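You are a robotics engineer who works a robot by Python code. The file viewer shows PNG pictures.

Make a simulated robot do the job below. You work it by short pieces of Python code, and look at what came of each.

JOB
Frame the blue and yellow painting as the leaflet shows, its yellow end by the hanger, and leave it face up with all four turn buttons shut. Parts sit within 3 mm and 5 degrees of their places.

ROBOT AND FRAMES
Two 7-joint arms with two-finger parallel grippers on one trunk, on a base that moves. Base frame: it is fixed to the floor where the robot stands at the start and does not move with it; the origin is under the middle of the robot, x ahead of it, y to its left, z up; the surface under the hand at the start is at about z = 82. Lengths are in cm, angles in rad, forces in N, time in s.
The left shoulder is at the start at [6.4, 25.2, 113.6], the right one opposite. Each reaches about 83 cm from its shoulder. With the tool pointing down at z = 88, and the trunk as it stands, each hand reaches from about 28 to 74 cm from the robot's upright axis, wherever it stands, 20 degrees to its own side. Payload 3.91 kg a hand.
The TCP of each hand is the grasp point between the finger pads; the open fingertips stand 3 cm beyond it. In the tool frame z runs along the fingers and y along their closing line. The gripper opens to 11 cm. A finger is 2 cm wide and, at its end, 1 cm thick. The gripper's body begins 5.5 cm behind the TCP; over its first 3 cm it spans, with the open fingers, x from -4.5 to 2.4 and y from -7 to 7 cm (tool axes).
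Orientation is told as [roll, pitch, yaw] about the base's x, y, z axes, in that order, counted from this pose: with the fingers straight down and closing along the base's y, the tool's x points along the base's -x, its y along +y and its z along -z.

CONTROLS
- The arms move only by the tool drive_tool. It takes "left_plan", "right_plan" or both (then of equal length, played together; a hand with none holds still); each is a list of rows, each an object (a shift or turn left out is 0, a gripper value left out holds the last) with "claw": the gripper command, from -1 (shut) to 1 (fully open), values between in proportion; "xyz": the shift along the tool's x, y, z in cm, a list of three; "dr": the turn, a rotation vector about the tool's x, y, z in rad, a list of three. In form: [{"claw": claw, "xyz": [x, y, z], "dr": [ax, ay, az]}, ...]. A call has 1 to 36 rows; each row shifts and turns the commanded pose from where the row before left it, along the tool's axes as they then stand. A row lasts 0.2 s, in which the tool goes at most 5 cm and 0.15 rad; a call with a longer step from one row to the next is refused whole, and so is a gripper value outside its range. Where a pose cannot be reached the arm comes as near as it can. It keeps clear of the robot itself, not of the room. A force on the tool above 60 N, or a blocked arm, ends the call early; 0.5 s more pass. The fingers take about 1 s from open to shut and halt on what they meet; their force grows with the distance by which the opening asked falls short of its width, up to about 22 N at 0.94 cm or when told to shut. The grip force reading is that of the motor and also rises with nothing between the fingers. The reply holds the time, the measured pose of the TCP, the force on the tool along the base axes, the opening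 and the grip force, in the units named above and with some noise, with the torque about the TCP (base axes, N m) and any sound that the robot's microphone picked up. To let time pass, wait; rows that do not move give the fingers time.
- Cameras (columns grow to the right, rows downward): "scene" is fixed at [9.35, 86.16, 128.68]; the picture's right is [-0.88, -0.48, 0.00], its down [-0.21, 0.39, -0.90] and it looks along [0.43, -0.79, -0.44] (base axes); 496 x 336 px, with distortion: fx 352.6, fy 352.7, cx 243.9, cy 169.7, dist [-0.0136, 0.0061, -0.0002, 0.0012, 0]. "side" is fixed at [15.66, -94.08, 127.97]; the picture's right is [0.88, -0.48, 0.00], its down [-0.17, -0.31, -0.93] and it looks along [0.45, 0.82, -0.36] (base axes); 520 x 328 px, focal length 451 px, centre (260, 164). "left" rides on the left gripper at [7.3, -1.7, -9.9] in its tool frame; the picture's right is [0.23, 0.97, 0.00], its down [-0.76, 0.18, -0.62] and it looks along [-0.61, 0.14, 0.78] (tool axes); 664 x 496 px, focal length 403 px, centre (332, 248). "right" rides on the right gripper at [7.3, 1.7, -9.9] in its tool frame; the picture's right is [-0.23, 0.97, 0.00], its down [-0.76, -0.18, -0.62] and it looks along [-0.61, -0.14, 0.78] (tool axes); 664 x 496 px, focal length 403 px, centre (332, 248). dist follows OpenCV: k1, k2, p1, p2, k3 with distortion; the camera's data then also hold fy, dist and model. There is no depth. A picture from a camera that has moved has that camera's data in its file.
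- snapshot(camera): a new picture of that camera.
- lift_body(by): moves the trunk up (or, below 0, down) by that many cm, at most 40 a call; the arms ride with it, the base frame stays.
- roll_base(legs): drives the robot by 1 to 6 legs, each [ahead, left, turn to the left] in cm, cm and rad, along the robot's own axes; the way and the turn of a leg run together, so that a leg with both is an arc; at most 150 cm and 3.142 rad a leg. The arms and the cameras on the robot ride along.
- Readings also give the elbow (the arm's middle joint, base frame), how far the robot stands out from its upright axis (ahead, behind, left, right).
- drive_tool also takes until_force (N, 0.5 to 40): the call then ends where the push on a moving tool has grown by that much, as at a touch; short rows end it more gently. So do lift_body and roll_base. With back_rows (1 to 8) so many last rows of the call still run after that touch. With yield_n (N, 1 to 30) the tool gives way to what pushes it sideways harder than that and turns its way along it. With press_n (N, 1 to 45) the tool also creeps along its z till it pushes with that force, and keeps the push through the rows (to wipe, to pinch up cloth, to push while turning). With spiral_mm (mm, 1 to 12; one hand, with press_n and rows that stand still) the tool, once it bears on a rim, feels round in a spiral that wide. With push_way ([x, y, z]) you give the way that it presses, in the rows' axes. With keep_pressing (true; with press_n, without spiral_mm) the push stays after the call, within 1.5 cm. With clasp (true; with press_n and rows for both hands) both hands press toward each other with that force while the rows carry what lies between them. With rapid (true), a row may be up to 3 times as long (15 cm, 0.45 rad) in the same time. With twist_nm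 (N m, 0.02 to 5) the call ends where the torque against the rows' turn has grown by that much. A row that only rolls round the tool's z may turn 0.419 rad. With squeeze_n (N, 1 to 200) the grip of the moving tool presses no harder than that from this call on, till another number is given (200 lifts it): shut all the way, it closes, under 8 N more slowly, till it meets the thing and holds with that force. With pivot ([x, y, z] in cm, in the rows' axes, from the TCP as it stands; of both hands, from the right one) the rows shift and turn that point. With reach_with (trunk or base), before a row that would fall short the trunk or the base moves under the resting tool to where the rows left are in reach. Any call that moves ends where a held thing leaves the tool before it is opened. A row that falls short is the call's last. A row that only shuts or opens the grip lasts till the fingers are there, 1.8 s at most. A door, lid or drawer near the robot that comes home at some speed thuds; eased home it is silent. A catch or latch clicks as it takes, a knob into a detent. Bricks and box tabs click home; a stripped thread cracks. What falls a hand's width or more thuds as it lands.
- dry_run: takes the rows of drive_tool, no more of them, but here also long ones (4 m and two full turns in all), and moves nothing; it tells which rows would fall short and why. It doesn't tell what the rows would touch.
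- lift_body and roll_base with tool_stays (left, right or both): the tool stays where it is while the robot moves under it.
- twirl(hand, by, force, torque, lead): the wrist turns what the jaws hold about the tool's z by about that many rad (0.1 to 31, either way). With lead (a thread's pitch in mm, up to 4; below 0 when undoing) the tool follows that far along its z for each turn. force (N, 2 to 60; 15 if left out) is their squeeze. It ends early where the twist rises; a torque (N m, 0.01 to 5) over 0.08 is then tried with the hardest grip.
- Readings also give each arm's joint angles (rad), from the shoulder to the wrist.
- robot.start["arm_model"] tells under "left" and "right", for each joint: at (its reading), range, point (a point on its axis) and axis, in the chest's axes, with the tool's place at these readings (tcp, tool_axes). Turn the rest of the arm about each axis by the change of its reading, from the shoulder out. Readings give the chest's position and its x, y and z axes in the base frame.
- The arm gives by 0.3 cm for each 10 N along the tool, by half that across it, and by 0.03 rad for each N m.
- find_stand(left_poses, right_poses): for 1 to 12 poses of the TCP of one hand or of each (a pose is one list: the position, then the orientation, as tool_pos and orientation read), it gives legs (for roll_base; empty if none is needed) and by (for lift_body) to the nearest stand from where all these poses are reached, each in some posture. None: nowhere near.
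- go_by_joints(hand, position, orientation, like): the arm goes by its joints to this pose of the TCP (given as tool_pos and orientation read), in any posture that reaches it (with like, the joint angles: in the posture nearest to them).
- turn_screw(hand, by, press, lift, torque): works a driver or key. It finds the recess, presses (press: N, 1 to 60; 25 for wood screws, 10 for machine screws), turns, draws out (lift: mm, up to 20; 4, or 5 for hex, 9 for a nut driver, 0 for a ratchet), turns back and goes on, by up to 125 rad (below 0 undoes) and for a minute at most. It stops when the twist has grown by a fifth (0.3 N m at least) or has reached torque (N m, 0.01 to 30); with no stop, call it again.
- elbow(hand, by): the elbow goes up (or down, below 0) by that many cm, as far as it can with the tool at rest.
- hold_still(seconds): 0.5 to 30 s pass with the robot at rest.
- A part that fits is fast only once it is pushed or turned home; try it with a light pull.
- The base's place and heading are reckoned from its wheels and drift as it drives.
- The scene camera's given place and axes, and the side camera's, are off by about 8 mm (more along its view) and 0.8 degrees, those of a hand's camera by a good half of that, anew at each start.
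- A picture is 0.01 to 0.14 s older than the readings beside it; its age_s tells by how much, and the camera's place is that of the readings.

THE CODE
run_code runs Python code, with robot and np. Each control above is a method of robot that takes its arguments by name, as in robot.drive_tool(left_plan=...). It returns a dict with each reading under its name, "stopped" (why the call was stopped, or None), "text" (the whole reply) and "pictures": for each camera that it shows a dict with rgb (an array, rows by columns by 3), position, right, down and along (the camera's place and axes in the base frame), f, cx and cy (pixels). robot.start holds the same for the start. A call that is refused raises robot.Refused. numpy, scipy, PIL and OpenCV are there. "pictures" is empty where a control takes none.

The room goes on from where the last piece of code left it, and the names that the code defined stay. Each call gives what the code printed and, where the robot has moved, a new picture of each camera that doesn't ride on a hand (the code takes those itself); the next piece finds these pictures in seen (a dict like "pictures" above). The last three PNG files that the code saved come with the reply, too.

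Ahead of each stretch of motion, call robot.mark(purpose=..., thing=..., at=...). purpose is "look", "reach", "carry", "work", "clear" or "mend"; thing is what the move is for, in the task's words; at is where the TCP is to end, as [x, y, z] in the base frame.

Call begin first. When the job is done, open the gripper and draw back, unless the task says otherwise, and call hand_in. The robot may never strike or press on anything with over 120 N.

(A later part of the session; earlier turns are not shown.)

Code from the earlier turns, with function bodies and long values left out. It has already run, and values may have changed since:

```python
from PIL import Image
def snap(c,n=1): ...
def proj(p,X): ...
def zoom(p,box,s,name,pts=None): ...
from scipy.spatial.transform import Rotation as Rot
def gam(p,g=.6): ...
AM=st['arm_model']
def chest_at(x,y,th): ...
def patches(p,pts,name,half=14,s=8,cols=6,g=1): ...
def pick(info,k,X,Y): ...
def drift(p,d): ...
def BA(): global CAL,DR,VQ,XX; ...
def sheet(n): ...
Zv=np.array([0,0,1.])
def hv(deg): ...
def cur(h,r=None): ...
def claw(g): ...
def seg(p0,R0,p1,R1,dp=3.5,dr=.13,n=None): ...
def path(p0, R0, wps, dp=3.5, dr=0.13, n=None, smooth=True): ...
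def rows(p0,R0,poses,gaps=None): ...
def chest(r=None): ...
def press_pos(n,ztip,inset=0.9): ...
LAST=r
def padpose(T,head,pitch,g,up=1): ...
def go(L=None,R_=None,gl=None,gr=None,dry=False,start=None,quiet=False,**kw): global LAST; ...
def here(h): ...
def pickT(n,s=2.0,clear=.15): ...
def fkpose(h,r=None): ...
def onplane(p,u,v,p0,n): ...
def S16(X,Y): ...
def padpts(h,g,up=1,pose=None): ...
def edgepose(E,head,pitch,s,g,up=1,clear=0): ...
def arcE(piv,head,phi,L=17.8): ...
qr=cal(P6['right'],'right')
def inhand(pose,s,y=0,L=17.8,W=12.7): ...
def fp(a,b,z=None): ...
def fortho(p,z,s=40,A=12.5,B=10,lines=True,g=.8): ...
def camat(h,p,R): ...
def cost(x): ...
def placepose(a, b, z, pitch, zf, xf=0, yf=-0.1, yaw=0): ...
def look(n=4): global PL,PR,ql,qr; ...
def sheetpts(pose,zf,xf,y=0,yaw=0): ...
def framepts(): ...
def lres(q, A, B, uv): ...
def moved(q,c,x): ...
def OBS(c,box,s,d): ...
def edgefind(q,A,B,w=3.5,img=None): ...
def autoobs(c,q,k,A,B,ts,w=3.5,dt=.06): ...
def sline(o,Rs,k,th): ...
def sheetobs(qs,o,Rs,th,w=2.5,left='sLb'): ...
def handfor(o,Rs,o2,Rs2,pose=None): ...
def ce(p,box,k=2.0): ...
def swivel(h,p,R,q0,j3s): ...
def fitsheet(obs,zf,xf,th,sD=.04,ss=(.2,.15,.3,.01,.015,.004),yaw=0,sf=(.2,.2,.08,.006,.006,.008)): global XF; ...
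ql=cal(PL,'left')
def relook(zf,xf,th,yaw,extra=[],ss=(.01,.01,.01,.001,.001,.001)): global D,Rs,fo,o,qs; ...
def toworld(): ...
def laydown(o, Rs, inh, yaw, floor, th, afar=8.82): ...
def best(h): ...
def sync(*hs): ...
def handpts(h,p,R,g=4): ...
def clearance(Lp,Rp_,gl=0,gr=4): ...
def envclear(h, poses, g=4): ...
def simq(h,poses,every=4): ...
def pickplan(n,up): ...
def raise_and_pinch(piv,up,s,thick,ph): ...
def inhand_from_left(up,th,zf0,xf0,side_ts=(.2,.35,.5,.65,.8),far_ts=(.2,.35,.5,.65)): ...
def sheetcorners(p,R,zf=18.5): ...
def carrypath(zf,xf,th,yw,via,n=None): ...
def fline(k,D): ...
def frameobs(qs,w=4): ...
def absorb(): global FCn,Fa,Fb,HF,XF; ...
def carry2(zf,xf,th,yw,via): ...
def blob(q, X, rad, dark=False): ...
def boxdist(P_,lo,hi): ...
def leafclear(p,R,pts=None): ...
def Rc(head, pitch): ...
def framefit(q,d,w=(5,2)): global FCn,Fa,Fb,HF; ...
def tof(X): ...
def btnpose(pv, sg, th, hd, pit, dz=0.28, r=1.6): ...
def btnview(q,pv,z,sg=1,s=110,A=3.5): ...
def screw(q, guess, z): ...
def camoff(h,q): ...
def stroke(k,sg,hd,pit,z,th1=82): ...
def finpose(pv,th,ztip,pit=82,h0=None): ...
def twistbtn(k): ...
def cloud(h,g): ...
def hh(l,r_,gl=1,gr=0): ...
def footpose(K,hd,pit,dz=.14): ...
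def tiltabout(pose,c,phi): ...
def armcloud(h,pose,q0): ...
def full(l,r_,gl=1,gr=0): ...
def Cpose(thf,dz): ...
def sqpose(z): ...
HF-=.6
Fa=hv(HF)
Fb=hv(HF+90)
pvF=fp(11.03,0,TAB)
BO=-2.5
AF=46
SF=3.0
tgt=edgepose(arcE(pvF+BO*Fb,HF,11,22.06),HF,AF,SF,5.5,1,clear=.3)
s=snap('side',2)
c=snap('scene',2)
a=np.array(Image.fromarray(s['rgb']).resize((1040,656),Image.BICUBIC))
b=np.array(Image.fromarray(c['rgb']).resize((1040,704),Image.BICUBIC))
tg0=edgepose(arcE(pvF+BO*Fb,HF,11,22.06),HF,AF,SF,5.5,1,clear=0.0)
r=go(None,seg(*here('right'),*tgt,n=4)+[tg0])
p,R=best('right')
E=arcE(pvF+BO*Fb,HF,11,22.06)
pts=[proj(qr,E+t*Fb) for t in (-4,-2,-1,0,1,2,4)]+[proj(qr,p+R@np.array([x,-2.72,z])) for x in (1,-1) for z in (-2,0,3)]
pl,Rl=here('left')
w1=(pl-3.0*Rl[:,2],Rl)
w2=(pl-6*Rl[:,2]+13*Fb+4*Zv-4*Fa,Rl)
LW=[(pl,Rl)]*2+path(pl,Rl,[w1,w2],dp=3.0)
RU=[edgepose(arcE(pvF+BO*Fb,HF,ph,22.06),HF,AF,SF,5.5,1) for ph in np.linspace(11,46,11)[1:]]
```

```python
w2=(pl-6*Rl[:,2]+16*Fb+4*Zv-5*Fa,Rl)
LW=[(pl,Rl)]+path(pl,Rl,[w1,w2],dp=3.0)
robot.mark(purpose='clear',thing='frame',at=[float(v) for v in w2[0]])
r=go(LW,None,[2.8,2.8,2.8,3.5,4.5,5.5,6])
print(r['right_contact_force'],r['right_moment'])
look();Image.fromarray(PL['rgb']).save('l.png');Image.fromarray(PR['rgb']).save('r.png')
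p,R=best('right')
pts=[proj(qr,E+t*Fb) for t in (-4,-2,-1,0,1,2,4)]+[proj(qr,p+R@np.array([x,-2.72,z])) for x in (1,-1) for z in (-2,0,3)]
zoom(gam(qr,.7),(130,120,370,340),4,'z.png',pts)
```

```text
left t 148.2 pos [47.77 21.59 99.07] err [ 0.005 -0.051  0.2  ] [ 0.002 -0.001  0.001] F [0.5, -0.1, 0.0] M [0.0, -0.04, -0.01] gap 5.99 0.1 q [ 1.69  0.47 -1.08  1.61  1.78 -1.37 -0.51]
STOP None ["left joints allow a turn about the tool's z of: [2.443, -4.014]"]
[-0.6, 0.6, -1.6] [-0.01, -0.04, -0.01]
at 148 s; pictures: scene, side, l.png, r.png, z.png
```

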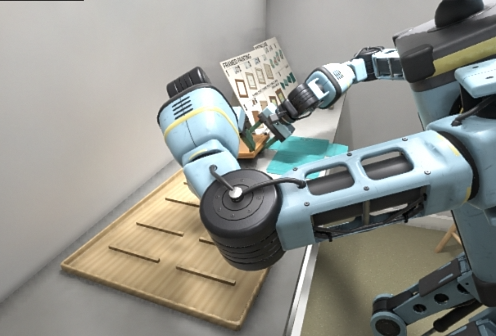

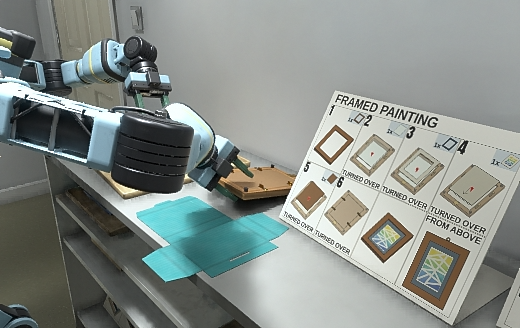

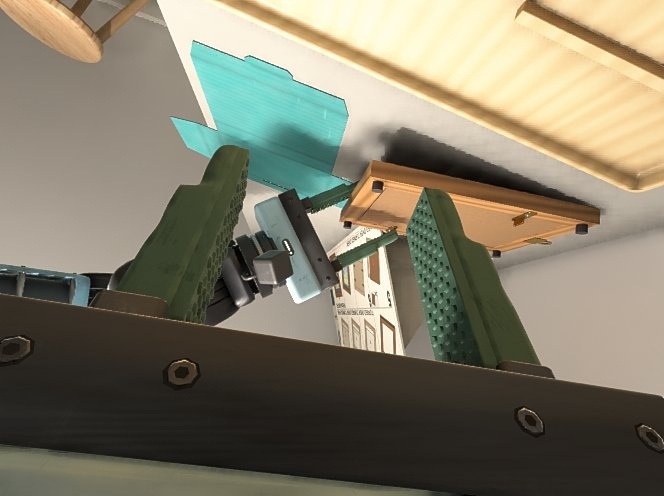

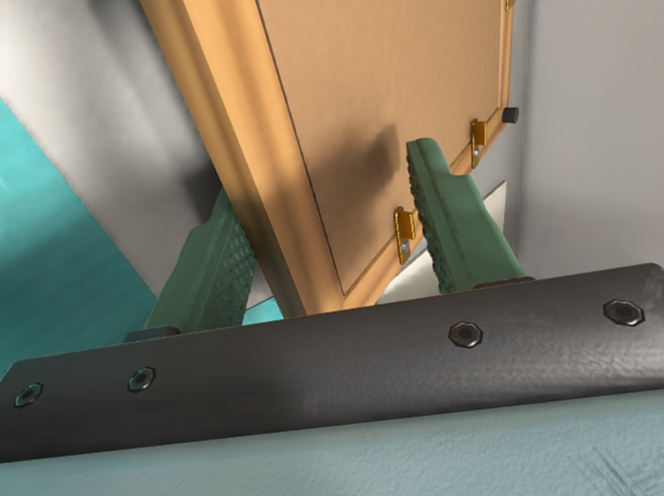

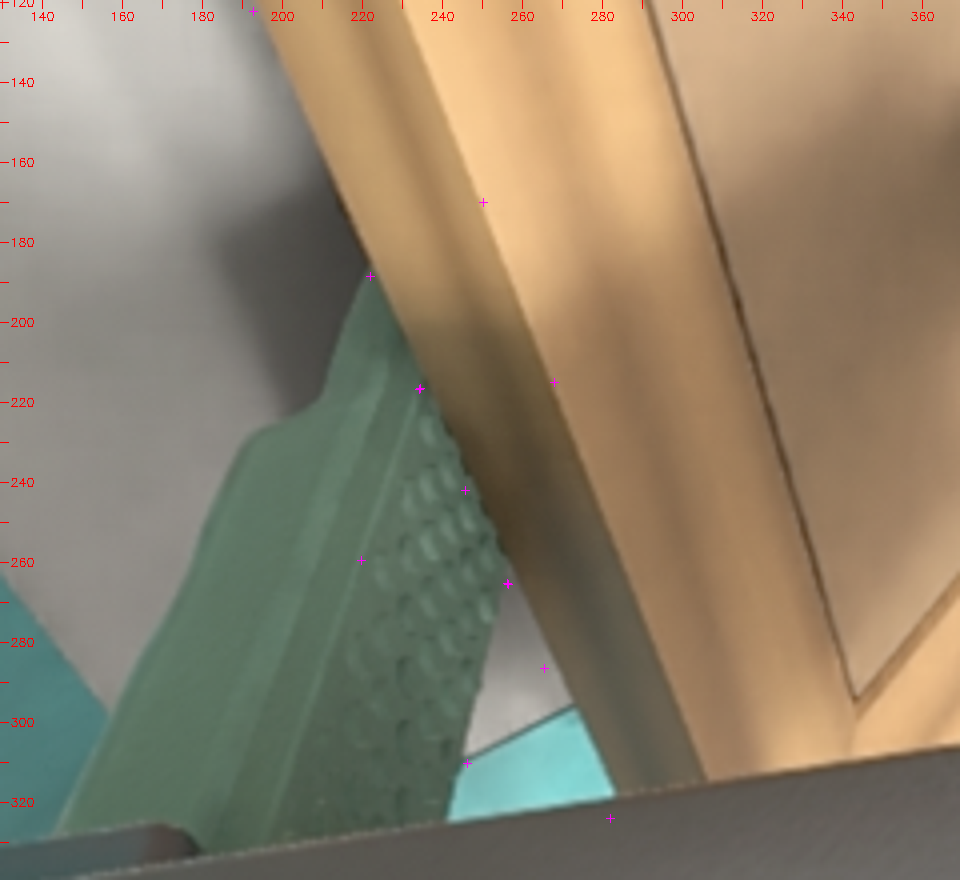

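```python
n=13;u=np.linspace(0,1,n+1)[1:];e=.5*u+.5*(3*u**2-2*u**3)
phs=11+(46-11)*e;gs=5.5-(5.5-2.4)*np.clip((phs-14)/32,0,1)
RU=[edgepose(arcE(pvF+BO*Fb,HF,ph,22.06),HF,AF,SF,g,1) for ph,g in zip(phs,gs)]
robot.mark(purpose='work',thing='frame',at=[float(v) for v in RU[-1][0]])
r=go(None,RU,None,[float(g) for g in gs],squeeze_n=200)
look();Image.fromarray(PL['rgb']).save('l.png');Image.fromarray(PR['rgb']).save('r.png')
p,R=best('right');E=arcE(pvF+BO*Fb,HF,46,22.06)
pts=[proj(qr,E+t*Fb) for t in (-4,-2,-1,0,1,2,4)]+[proj(qr,p+R@np.array([x,-1.2,z])) for x in (1,-1) for z in (-2,0,3)]
zoom(gam(qr,.7),(180,100,420,320),4,'z.png',pts)
```

```text
right t 151.2 pos [61.4  -8.13 98.7 ] err [-0.144  0.007 -0.102] [-0.006 -0.001  0.001] F [-0.3, -1.0, -0.5] M [0.0, 0.02, -0.01] gap 2.44 0.7 q [ 1.98  1.04 -1.53  2.   -2.29  1.18 -0.44]
STOP None ["right joints allow a turn about the tool's z of: [4.189, -2.967]"]
at 151 s; pictures: scene, side, l.png, r.png, z.png
```

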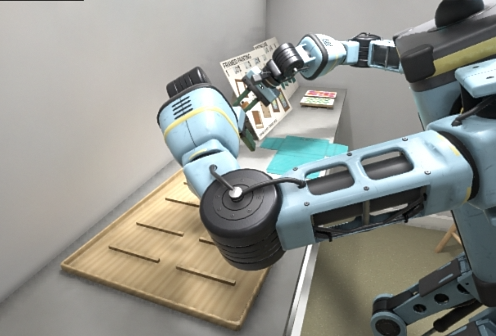

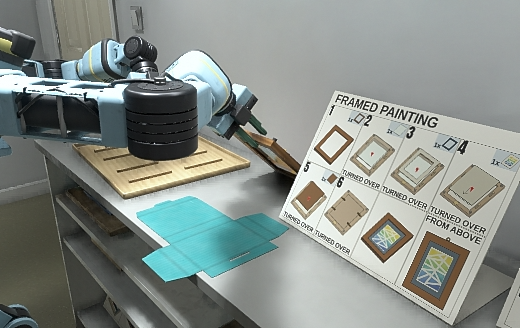

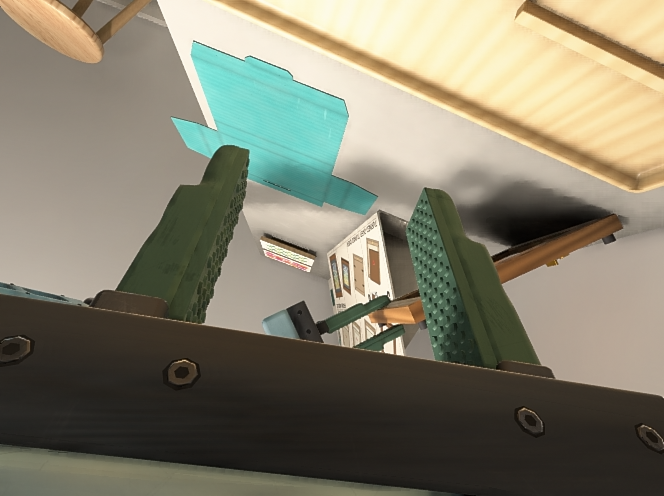

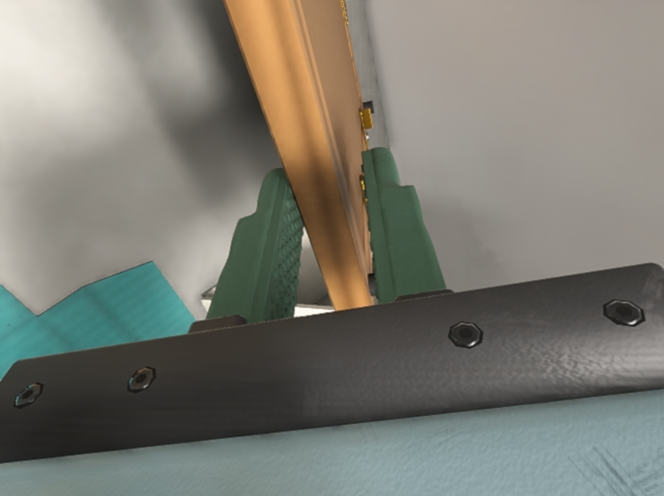

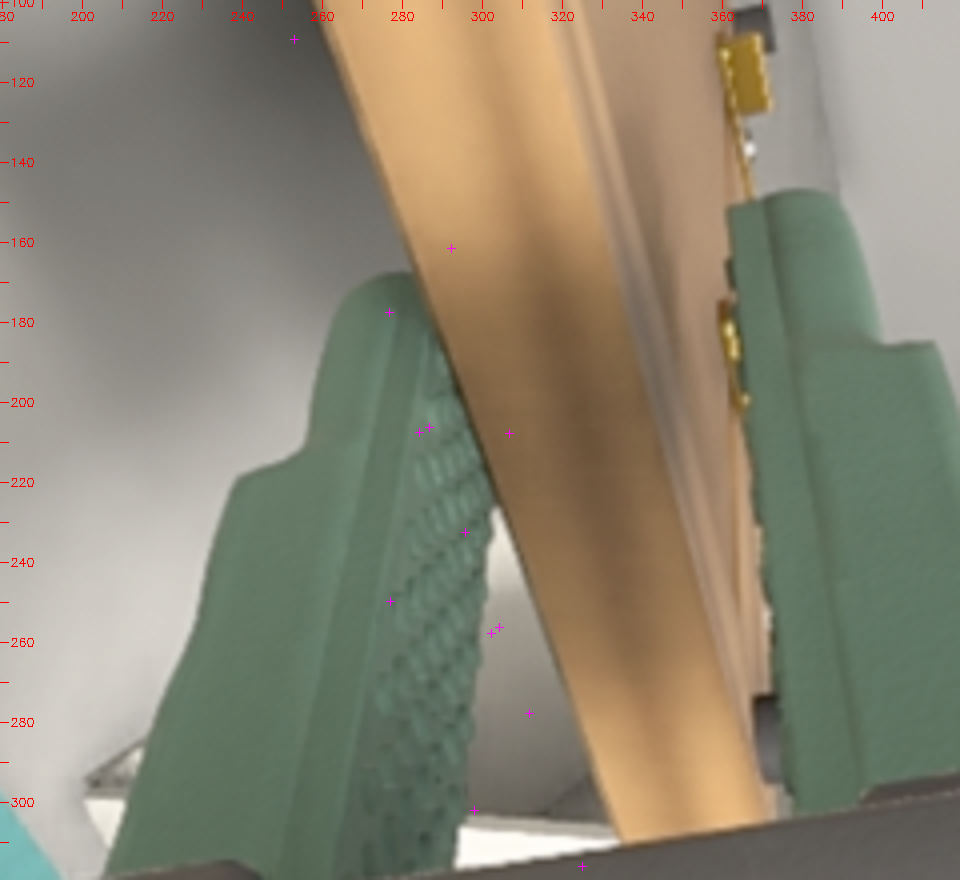

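```python
def FP(P,da=0,db=0,yaw=0,phi=46):
    # P in frame coords: (dist from far edge toward near, b, height above the front face)
    P=np.atleast_2d(P).astype(float);h=HF+yaw;ph=np.radians(phi)
    o=pvF+da*Fa+db*Fb;u=-np.cos(ph)*hv(h)+np.sin(ph)*Zv;nn=np.sin(ph)*hv(h)+np.cos(ph)*Zv
    return o+P[:,:1]*u+P[:,1:2]*hv(h+90)+P[:,2:]*nn
CN=[[d,b,t] for d in (0,22.05) for b in (8.5,-8.5) for t in (0,1.45)]
zoom(gam(ql,.7),(350,180,660,350),4,'z1.png',proj(ql,FP(CN)))
sd=dict(VQ['side0']);sd['rgb']=snap('side',4)['rgb']
zoom(gam(sd,.7),(210,95,330,195),8,'z2.png',proj(sd,FP(CN)))
zoom(gam(qr,.7),(200,0,440,320),3,'z3.png',proj(qr,FP(CN+[[1.03,-7.46,2.25],[21.03,-7.46,2.25]])))
```

```text
at 151 s; pictures: z1.png, z2.png, z3.png
```

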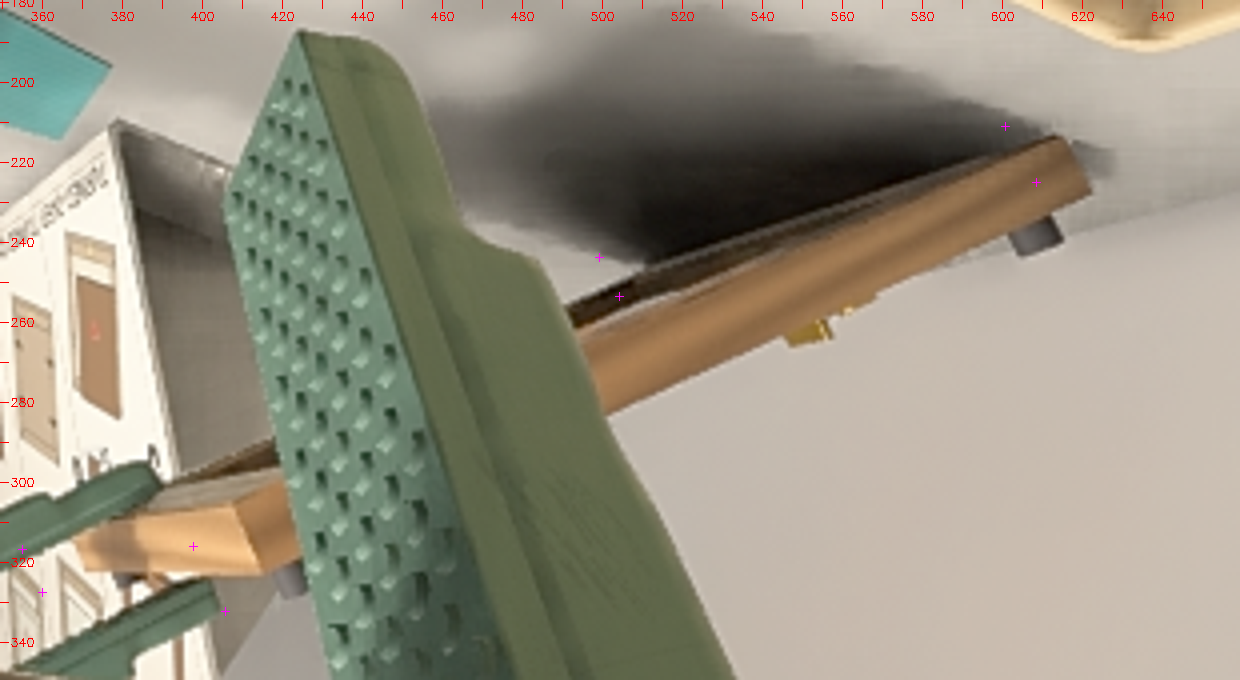

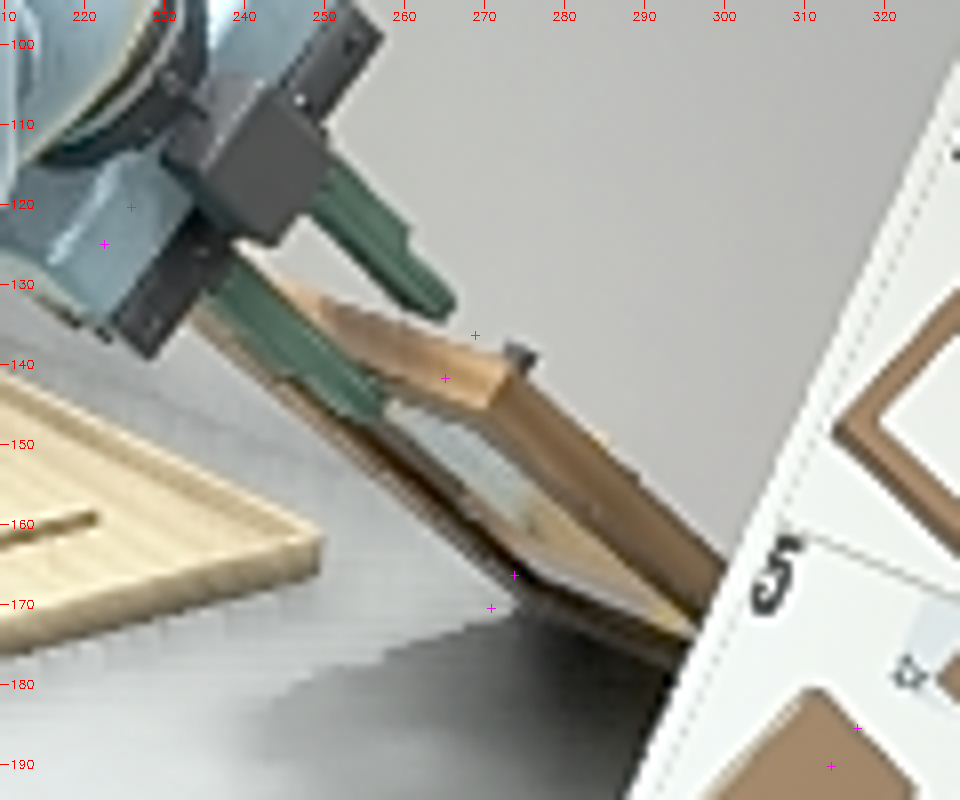

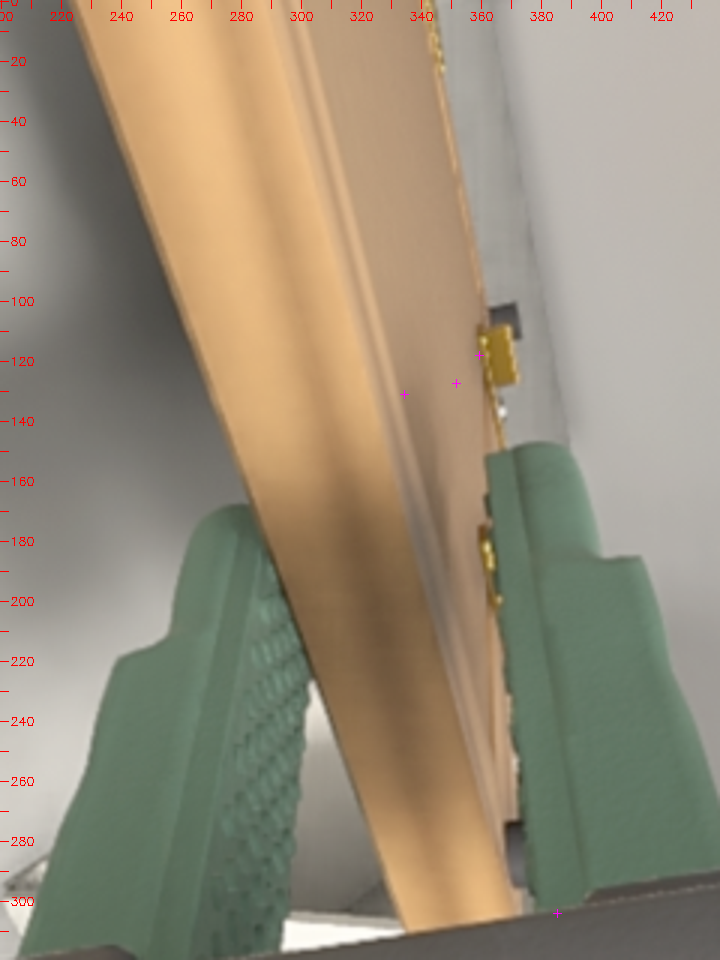

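```python
from scipy.optimize import least_squares
def lined(q,A,B,uv):
    a,b=proj(q,A),proj(q,B);d=(b-a)/np.linalg.norm(b-a);return [(np.array(x)-a)@[-d[1],d[0]] for x in uv]
def res(x):
    o=[]
    for P,uv in [([0,8.5,0],(613.5,213.2)),([0,8.5,1.45],(622.5,227.5)),([22.05,8.5,0],(407.5,305.5)),([22.05,8.5,1.45],(416,323)),([22.05,-8.5,0],(366.5,311)),([22.05,-8.5,1.45],(371.5,322.5))]:
        o+=list(proj(ql,FP(P,*x))[0]-uv)
    for P,uv in [([22.05,-8.5,0],(270.8,145.6)),([22.05,-8.5,1.45],(274.3,140))]: o+=list(proj(sd,FP(P,*x))[0]-uv)
    o+=list(proj(qr,FP([1.03,-7.46,2.25],*x))[0]-(372.5,106.5))
    o+=lined(qr,FP([22.05,2,0],*x)[0],FP([22.05,-6,0],*x)[0],[(222,0),(334,310)])
    return o
f=least_squares(res,[1,0,0,46]);print(f.x,np.round(f.fun,1));XF=f.x
p,R=best('right');print(np.round((FP(CN,*XF)-p)@R,2))
print(FP(CN,*XF))
print('edge on pad plane',[np.round(R.T@(onplane(qr,u,v,p-1.22*R[:,1],R[:,1])-p),2) for u,v in [(222,0),(285,175),(303,226),(334,310)]])
print('tips in left',proj(ql,p+np.array([[1,-1.22,3],[-1,-1.22,3],[1,1.22,3]])@R.T))
zoom(gam(ql,.6),(330,280,430,360),10,'z1.png',np.vstack([proj(ql,FP(CN,*XF)),proj(ql,p+np.array([[1,-1.22,3],[-1,-1.22,3],[1,1.22,3]])@R.T)]))
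```

```text
[ 1.706  0.188  1.705 42.596] [ 2.6  3.2  1.   3.1 -1.3  2.2 -2.7  1.1 -1.6  1.6 -2.   1.  -1.1 -0.4
 -1.2 -0.3  1.9 -0.3 -0.6  0.2]
[[11.23 -0.06 23.12]
 [11.25  1.39 23.03]
 [-5.76  0.23 23.53]
 [-5.74  1.68 23.44]
 [10.68 -1.36  1.12]
 [10.7   0.09  1.03]
 [-6.31 -1.06  1.52]
 [-6.29  0.38  1.44]]
[[ 75.719   5.183  82.1  ]
 [ 76.686   5.35   83.167]
 [ 78.62  -11.568  82.1  ]
 [ 79.587 -11.4    83.167]
 [ 59.725   2.413  97.024]
 [ 60.692   2.58   98.091]
 [ 62.626 -14.338  97.024]
 [ 63.593 -14.17   98.091]]
edge on pad plane [array([ 6.33, -1.22,  1.04]), array([ 1.33, -1.22,  1.43]), array([-0.82, -1.22,  1.55]), array([-5.85, -1.22,  2.05])]
tips in left [[391.939 303.9  ]
 [386.664 304.608]
 [402.157 324.715]]
at 151 s; pictures: z1.png
```

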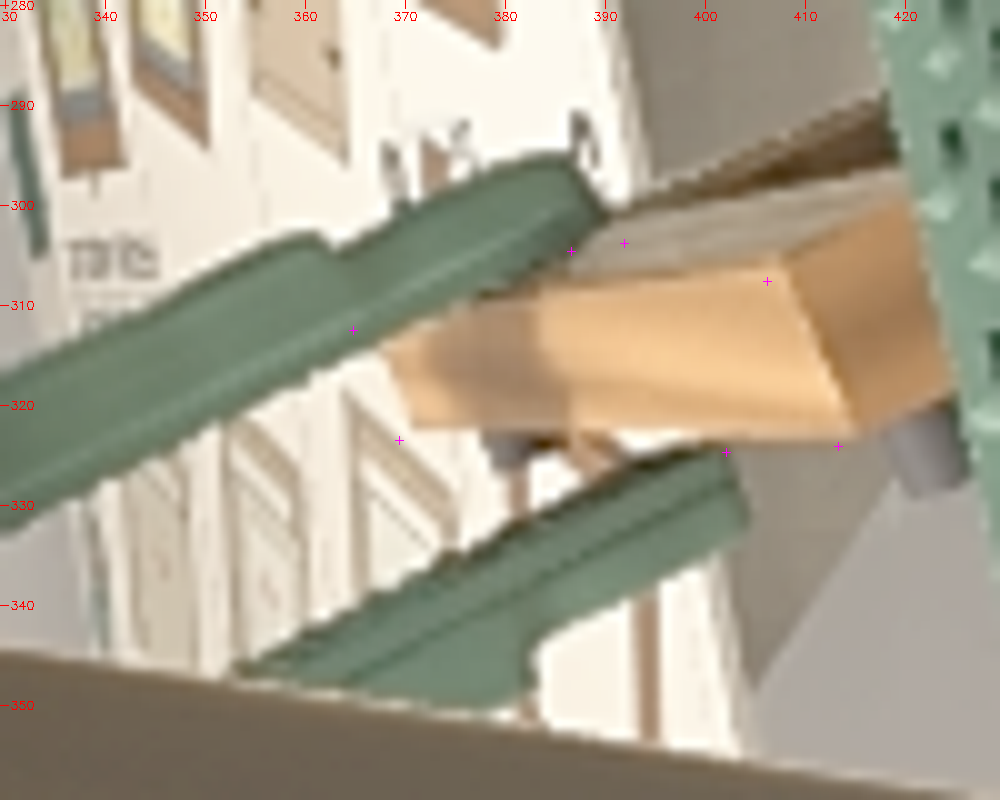

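```python
def swing(pose,piv,ax,dphi,feed=0):
    M=Rot.from_rotvec(ax*np.radians(dphi)).as_matrix();R=M@pose[1];return piv+M@(pose[0]-piv)+feed*R[:,2],R
pv2=FP([0,0,0],*XF)[0];ax2=hv(HF+XF[2]+90)
P0=here('right')
SW=[swing(P0,pv2,ax2,d,1.7*max(0,(d-8)/19)) for d in np.linspace(0,27,10)[1:]]
go(None,SW,dry=True);simq('right',SW,2);print([leafclear(*x) for x in SW[::2]],envclear('right',SW));print(SW[-1])
print(AM['right']['range'])
```

```text
every row is in reach
0 [ 2.    1.   -1.52  1.93 -2.19  1.21 -0.51] 0.000 [ 33. -36. 113.]
2 [ 2.05  0.93 -1.5   1.78 -2.03  1.27 -0.64] 0.000 [ 35. -34. 114.]
4 [ 2.08  0.83 -1.49  1.59 -1.91  1.33 -0.76] 0.000 [ 37. -31. 115.]
6 [ 2.11  0.72 -1.49  1.37 -1.8   1.4  -0.89] 0.000 [ 39. -28. 116.]
8 [ 2.13  0.59 -1.5   1.1  -1.73  1.47 -1.04] 0.000 [ 40. -24. 116.]
[array([12.1, 23.1, 11.6, 21.2]), array([10.8, 22.2, 11.5, 19.7]), array([ 9.4, 21.1, 11.4, 17.6]), array([ 8.5, 20.3, 11.4, 15.6]), array([ 8.3, 19.8, 11.5, 14. ])] wall 4.6 leaflet 8.8
(array([ 71.255,  -6.491, 102.729]), array([[-0.144,  0.946,  0.291],
       [ 0.989,  0.142,  0.029],
       [-0.014,  0.293, -0.956]]))
[[-1.15192, 2.96706], [-0.40143, 2.56563], [-2.56563, 2.56563], [0.03491, 2.51327], [-2.86234, 2.86234], [-2.00713, 2.00713], [-3.00197, 3.00197]]
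at 151 s; pictures: scene, side
```

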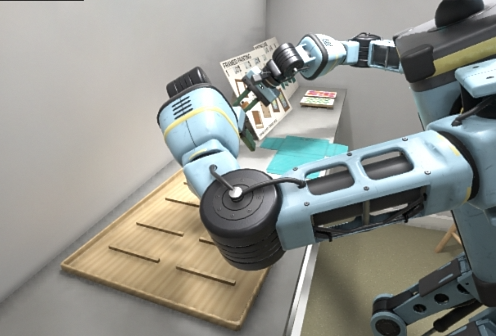

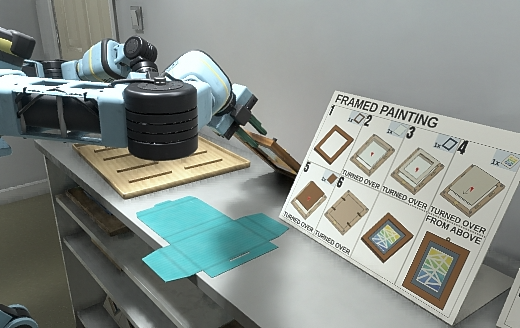

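```python
ds=[1.5,4,6.7,9.4,11.7,13]
SW=[swing(P0,pv2,ax2,d,.3*d/13) for d in ds]
robot.mark(purpose='work',thing='frame',at=[float(v) for v in SW[-1][0]])
r=go(None,SW)
look();Image.fromarray(PR['rgb']).save('r.png')
p,R=best('right');X2=XF+[0,0,0,13]
zoom(gam(ql,.7),(350,180,660,380),4,'z1.png',proj(ql,FP(CN+[[-1.2,0,1.45]],*X2)))
zoom(gam(qr,.7),(180,100,420,320),4,'z.png',[proj(qr,p+R@np.array([x,-1.22,z])) for x in (1,-1) for z in (-1,0,1,2,3)])
```

```text
right t 152.8 pos [ 65.58  -7.43 101.8 ] err [-0.23  -0.025  0.03 ] [0.002 0.    0.002] F [-0.6, -1.2, -0.1] M [-0.01, -0.01, -0.01] gap 2.38 0.2 q [ 2.07  0.87 -1.48  1.66 -1.94  1.32 -0.72]
STOP None ["right joints allow a turn about the tool's z of: [3.84, -2.269]"]
at 153 s; pictures: scene, side, r.png, z1.png, z.png
```

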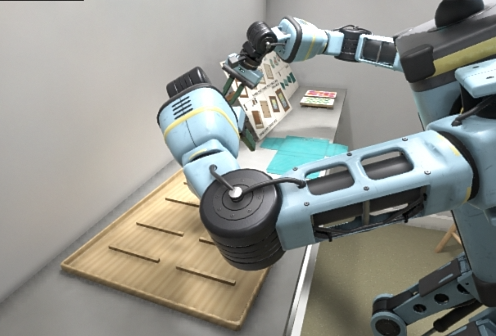

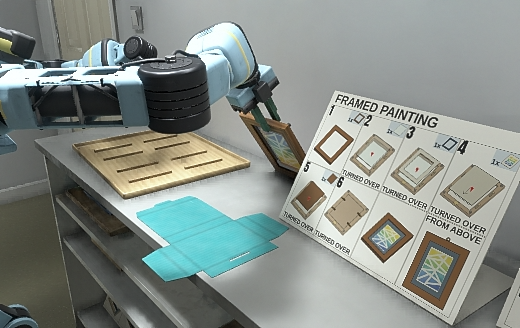

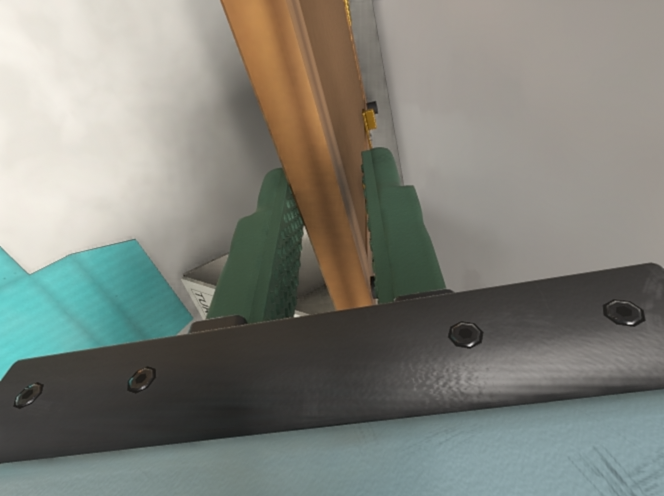

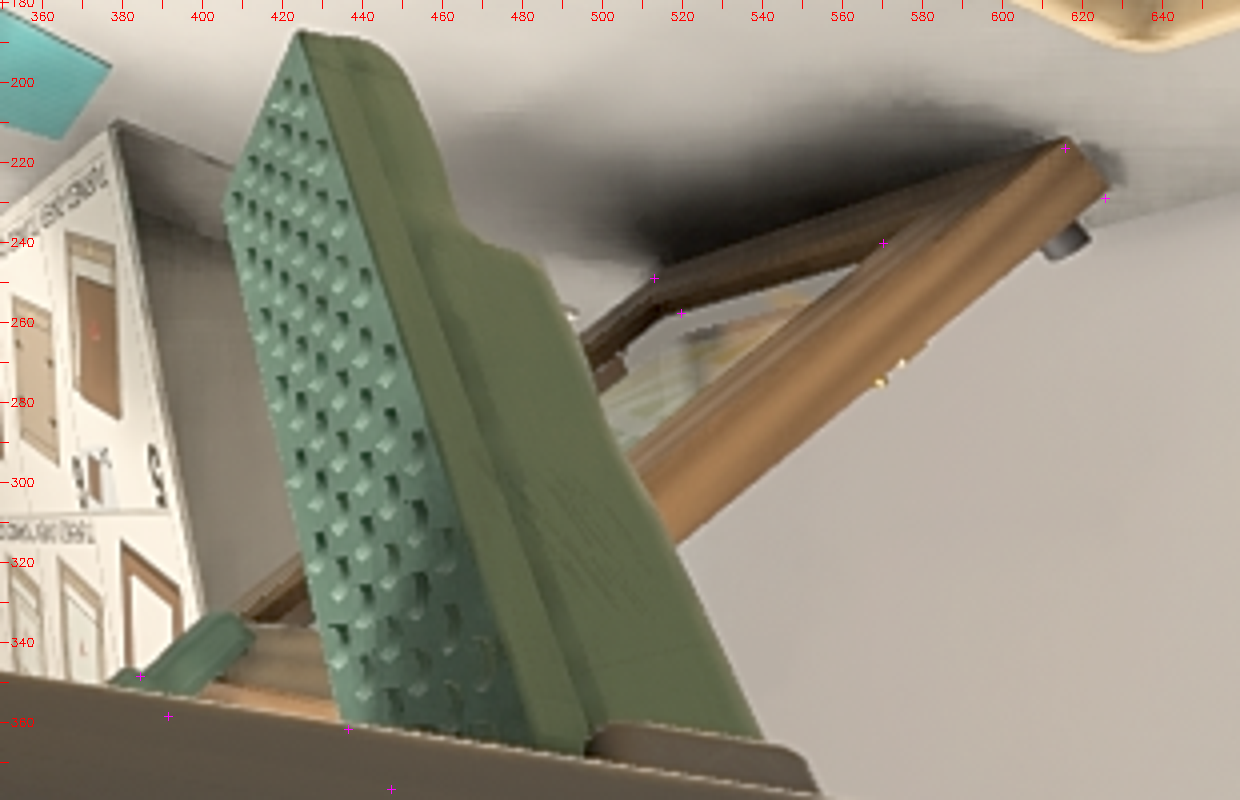

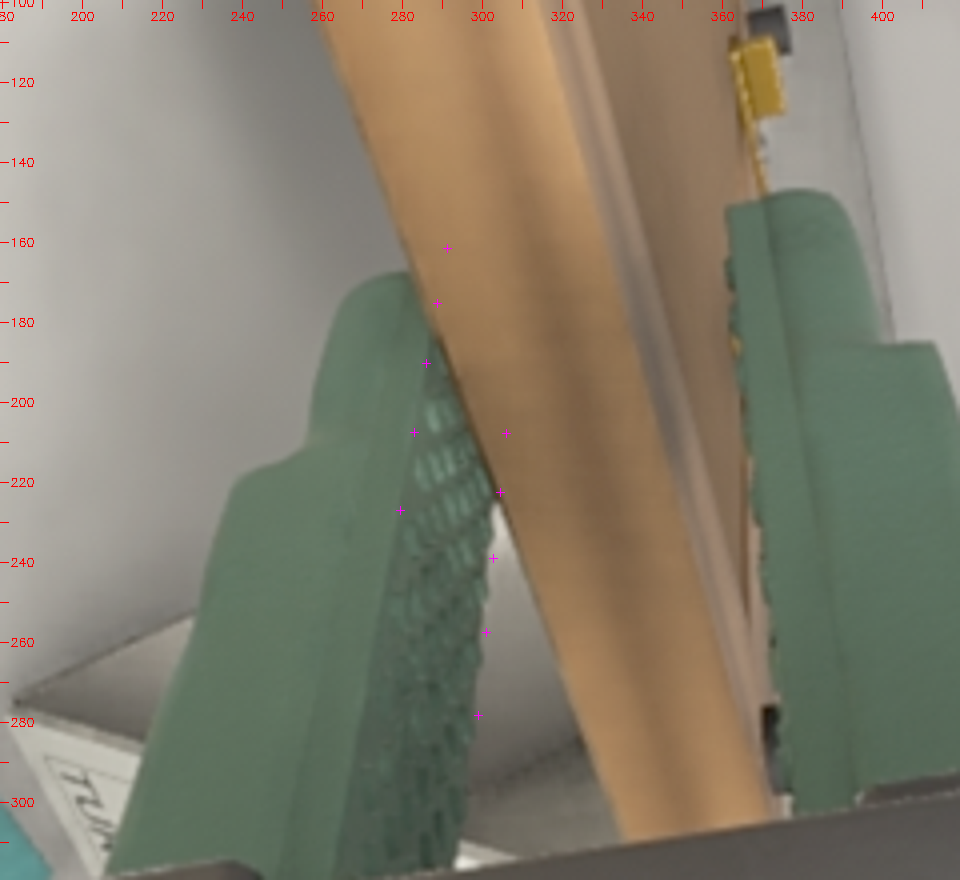

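```python
p,R=here('right');s0=1.55
E0=p-1.2*R[:,1]+(3-s0)*R[:,2];ph0=np.degrees(np.arcsin((E0[2]-82.1)/22.05));H2=HF+1.7
pv3=E0+22.05*np.cos(np.radians(ph0))*hv(H2);pv3[2]=82.1;print(ph0,pv3,pv2)
phs=np.array([ph0+1.5,ph0+4.5,ph0+7.5,65.5,68,70,71.5,72.5,73]);ss=s0+np.array([0,0,0,.05,.3,.7,1.15,1.5,1.7])
SW=[]
for i,(ph,s) in enumerate(zip(phs,ss)):
    t=(i+1)/len(phs);SW.append(edgepose(arcE(pv3,H2,ph,22.05),HF+1.7*t,ph+(59-ph0)*(1-t)+1.0*t,s,2.4,1))
print(np.round([x[0] for x in SW],2),envclear('right',SW))
robot.mark(purpose='work',thing='frame',at=[float(v) for v in SW[-1][0]])
r=go(None,SW)
look();Image.fromarray(PR['rgb']).save('r.png')
p,R=best('right');X2=XF+[.3,0,0,30.4]
zoom(gam(ql,.7),(350,180,660,380),4,'z1.png',proj(ql,FP(CN+[[-1.2,0,1.45]],*X2)))
zoom(gam(qr,.7),(180,100,420,320),4,'z.png',[proj(qr,p+R@np.array([x,-1.22,z])) for x in (1,-1) for z in (-1,0,1,2,3)])
```

```text
53.869591057134336 [78.343 -5.239 82.1  ] [77.169 -3.192 82.1  ]
[[ 66.31  -7.33 102.1 ]
 [ 67.34  -7.15 102.71]
 [ 68.41  -6.97 103.27]
 [ 69.94  -6.7  103.9 ]
 [ 70.95  -6.53 104.02]
 [ 71.82  -6.38 103.9 ]
 [ 72.5   -6.26 103.64]
 [ 72.96  -6.17 103.41]
 [ 73.2   -6.13 103.28]] wall 2.5 leaflet 8.9
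right t 154.9 pos [ 73.06  -6.18 103.22] err [-0.135 -0.05  -0.057] [-0.003  0.003  0.004] F [-0.9, -0.6, 0.1] M [-0.02, 0.02, -0.03] gap 2.37 0.3 q [ 2.13  0.5  -1.49  0.91 -1.7   1.47 -1.16]
STOP None ["right joints allow a turn about the tool's z of: [4.189, -1.745]"]
at 155 s; pictures: scene, side, r.png, z1.png, z.png
```

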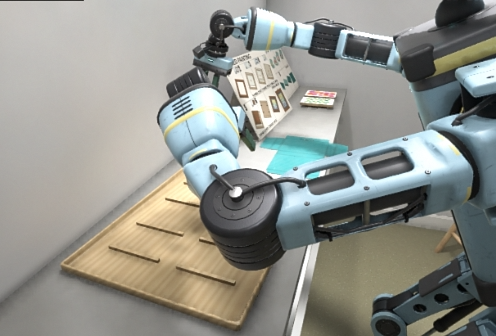

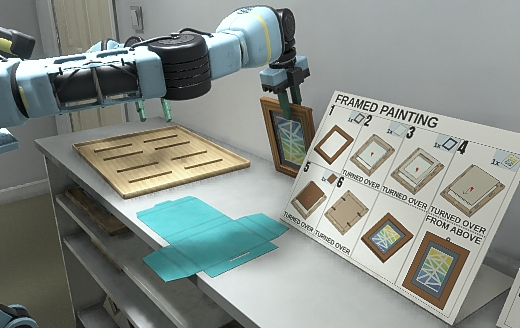

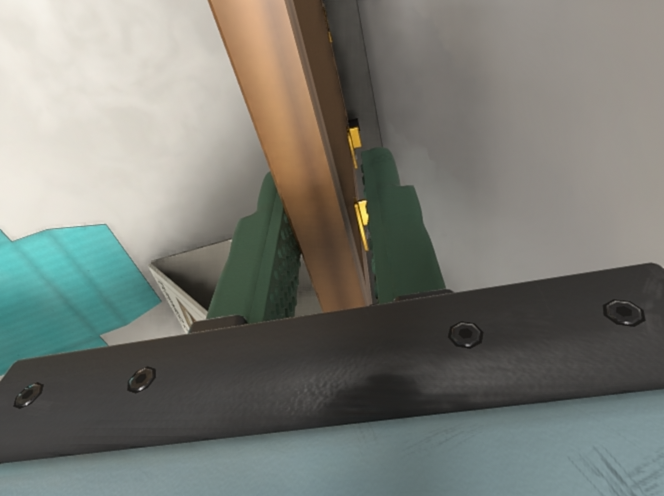

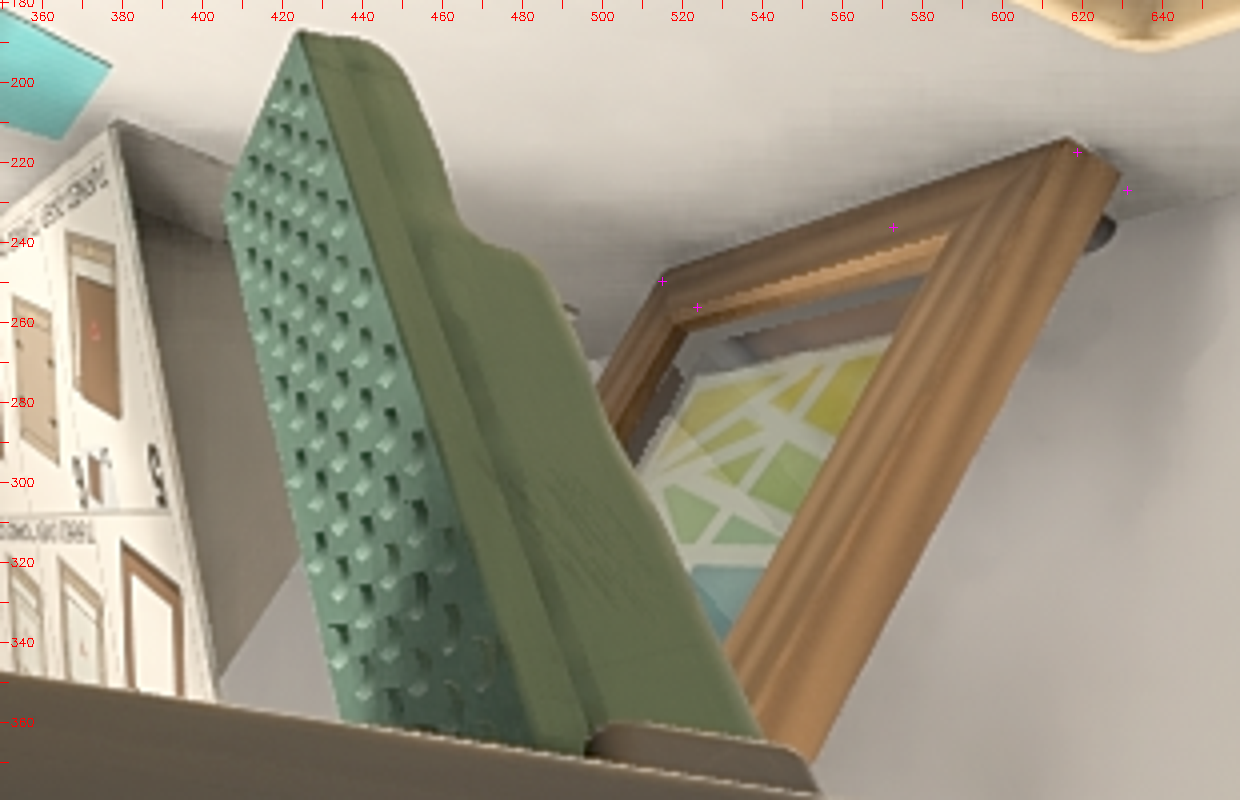

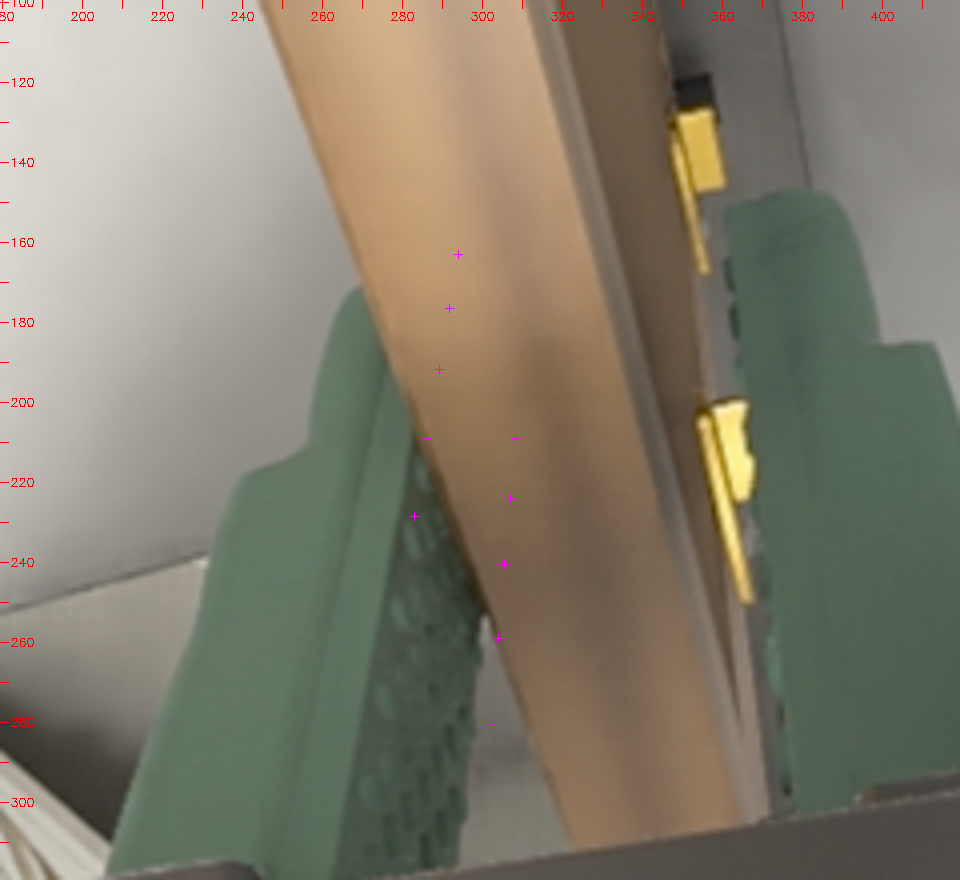

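```python
p,R=here('right');G=(p-.45*R[:,1],R)
robot.mark(purpose='reach',thing='frame',at=[float(v) for v in G[0]])
r=go(None,[G,G,G],None,0)
look();Image.fromarray(PR['rgb']).save('r.png')
p,R=best('right')
sd['rgb']=snap('side',4)['rgb']
def FT(P,pose,x0=2.4,z0=0):
    # frame coords (d from far edge, b, t from the front face) -> base, frame held in the right hand
    P=np.atleast_2d(P).astype(float);return pose[0]+np.stack([x0+P[:,1],P[:,2]-.725,z0+22.05-P[:,0]],1)@pose[1].T
print(FT(CN,(p,R)))
zoom(gam(ql,.7),(460,180,660,380),4,'z1.png',proj(ql,FT(CN,(p,R))))
zoom(gam(sd,.7),(240,70,330,190),8,'z2.png',proj(sd,FT(CN,(p,R))))
```

```text
right t 155.5 pos [ 72.69  -6.07 103.08] err [-0.079  0.134 -0.073] [-0.002 -0.001  0.003] F [1.0, 0.3, -0.3] M [-0.02, -0.1, 0.0] gap 1.55 21.5 q [ 2.13  0.52 -1.49  0.96 -1.7   1.47 -1.14]
STOP None ["right joints allow a turn about the tool's z of: [4.189, -1.745]"]
[[ 76.194   5.505  81.665]
 [ 77.567   5.748  82.066]
 [ 79.145 -11.236  81.698]
 [ 80.517 -10.994  82.099]
 [ 70.181   4.487 102.854]
 [ 71.553   4.73  103.256]
 [ 73.132 -12.255 102.887]
 [ 74.504 -12.012 103.289]]
at 156 s; pictures: scene, side, r.png, z1.png, z2.png
```

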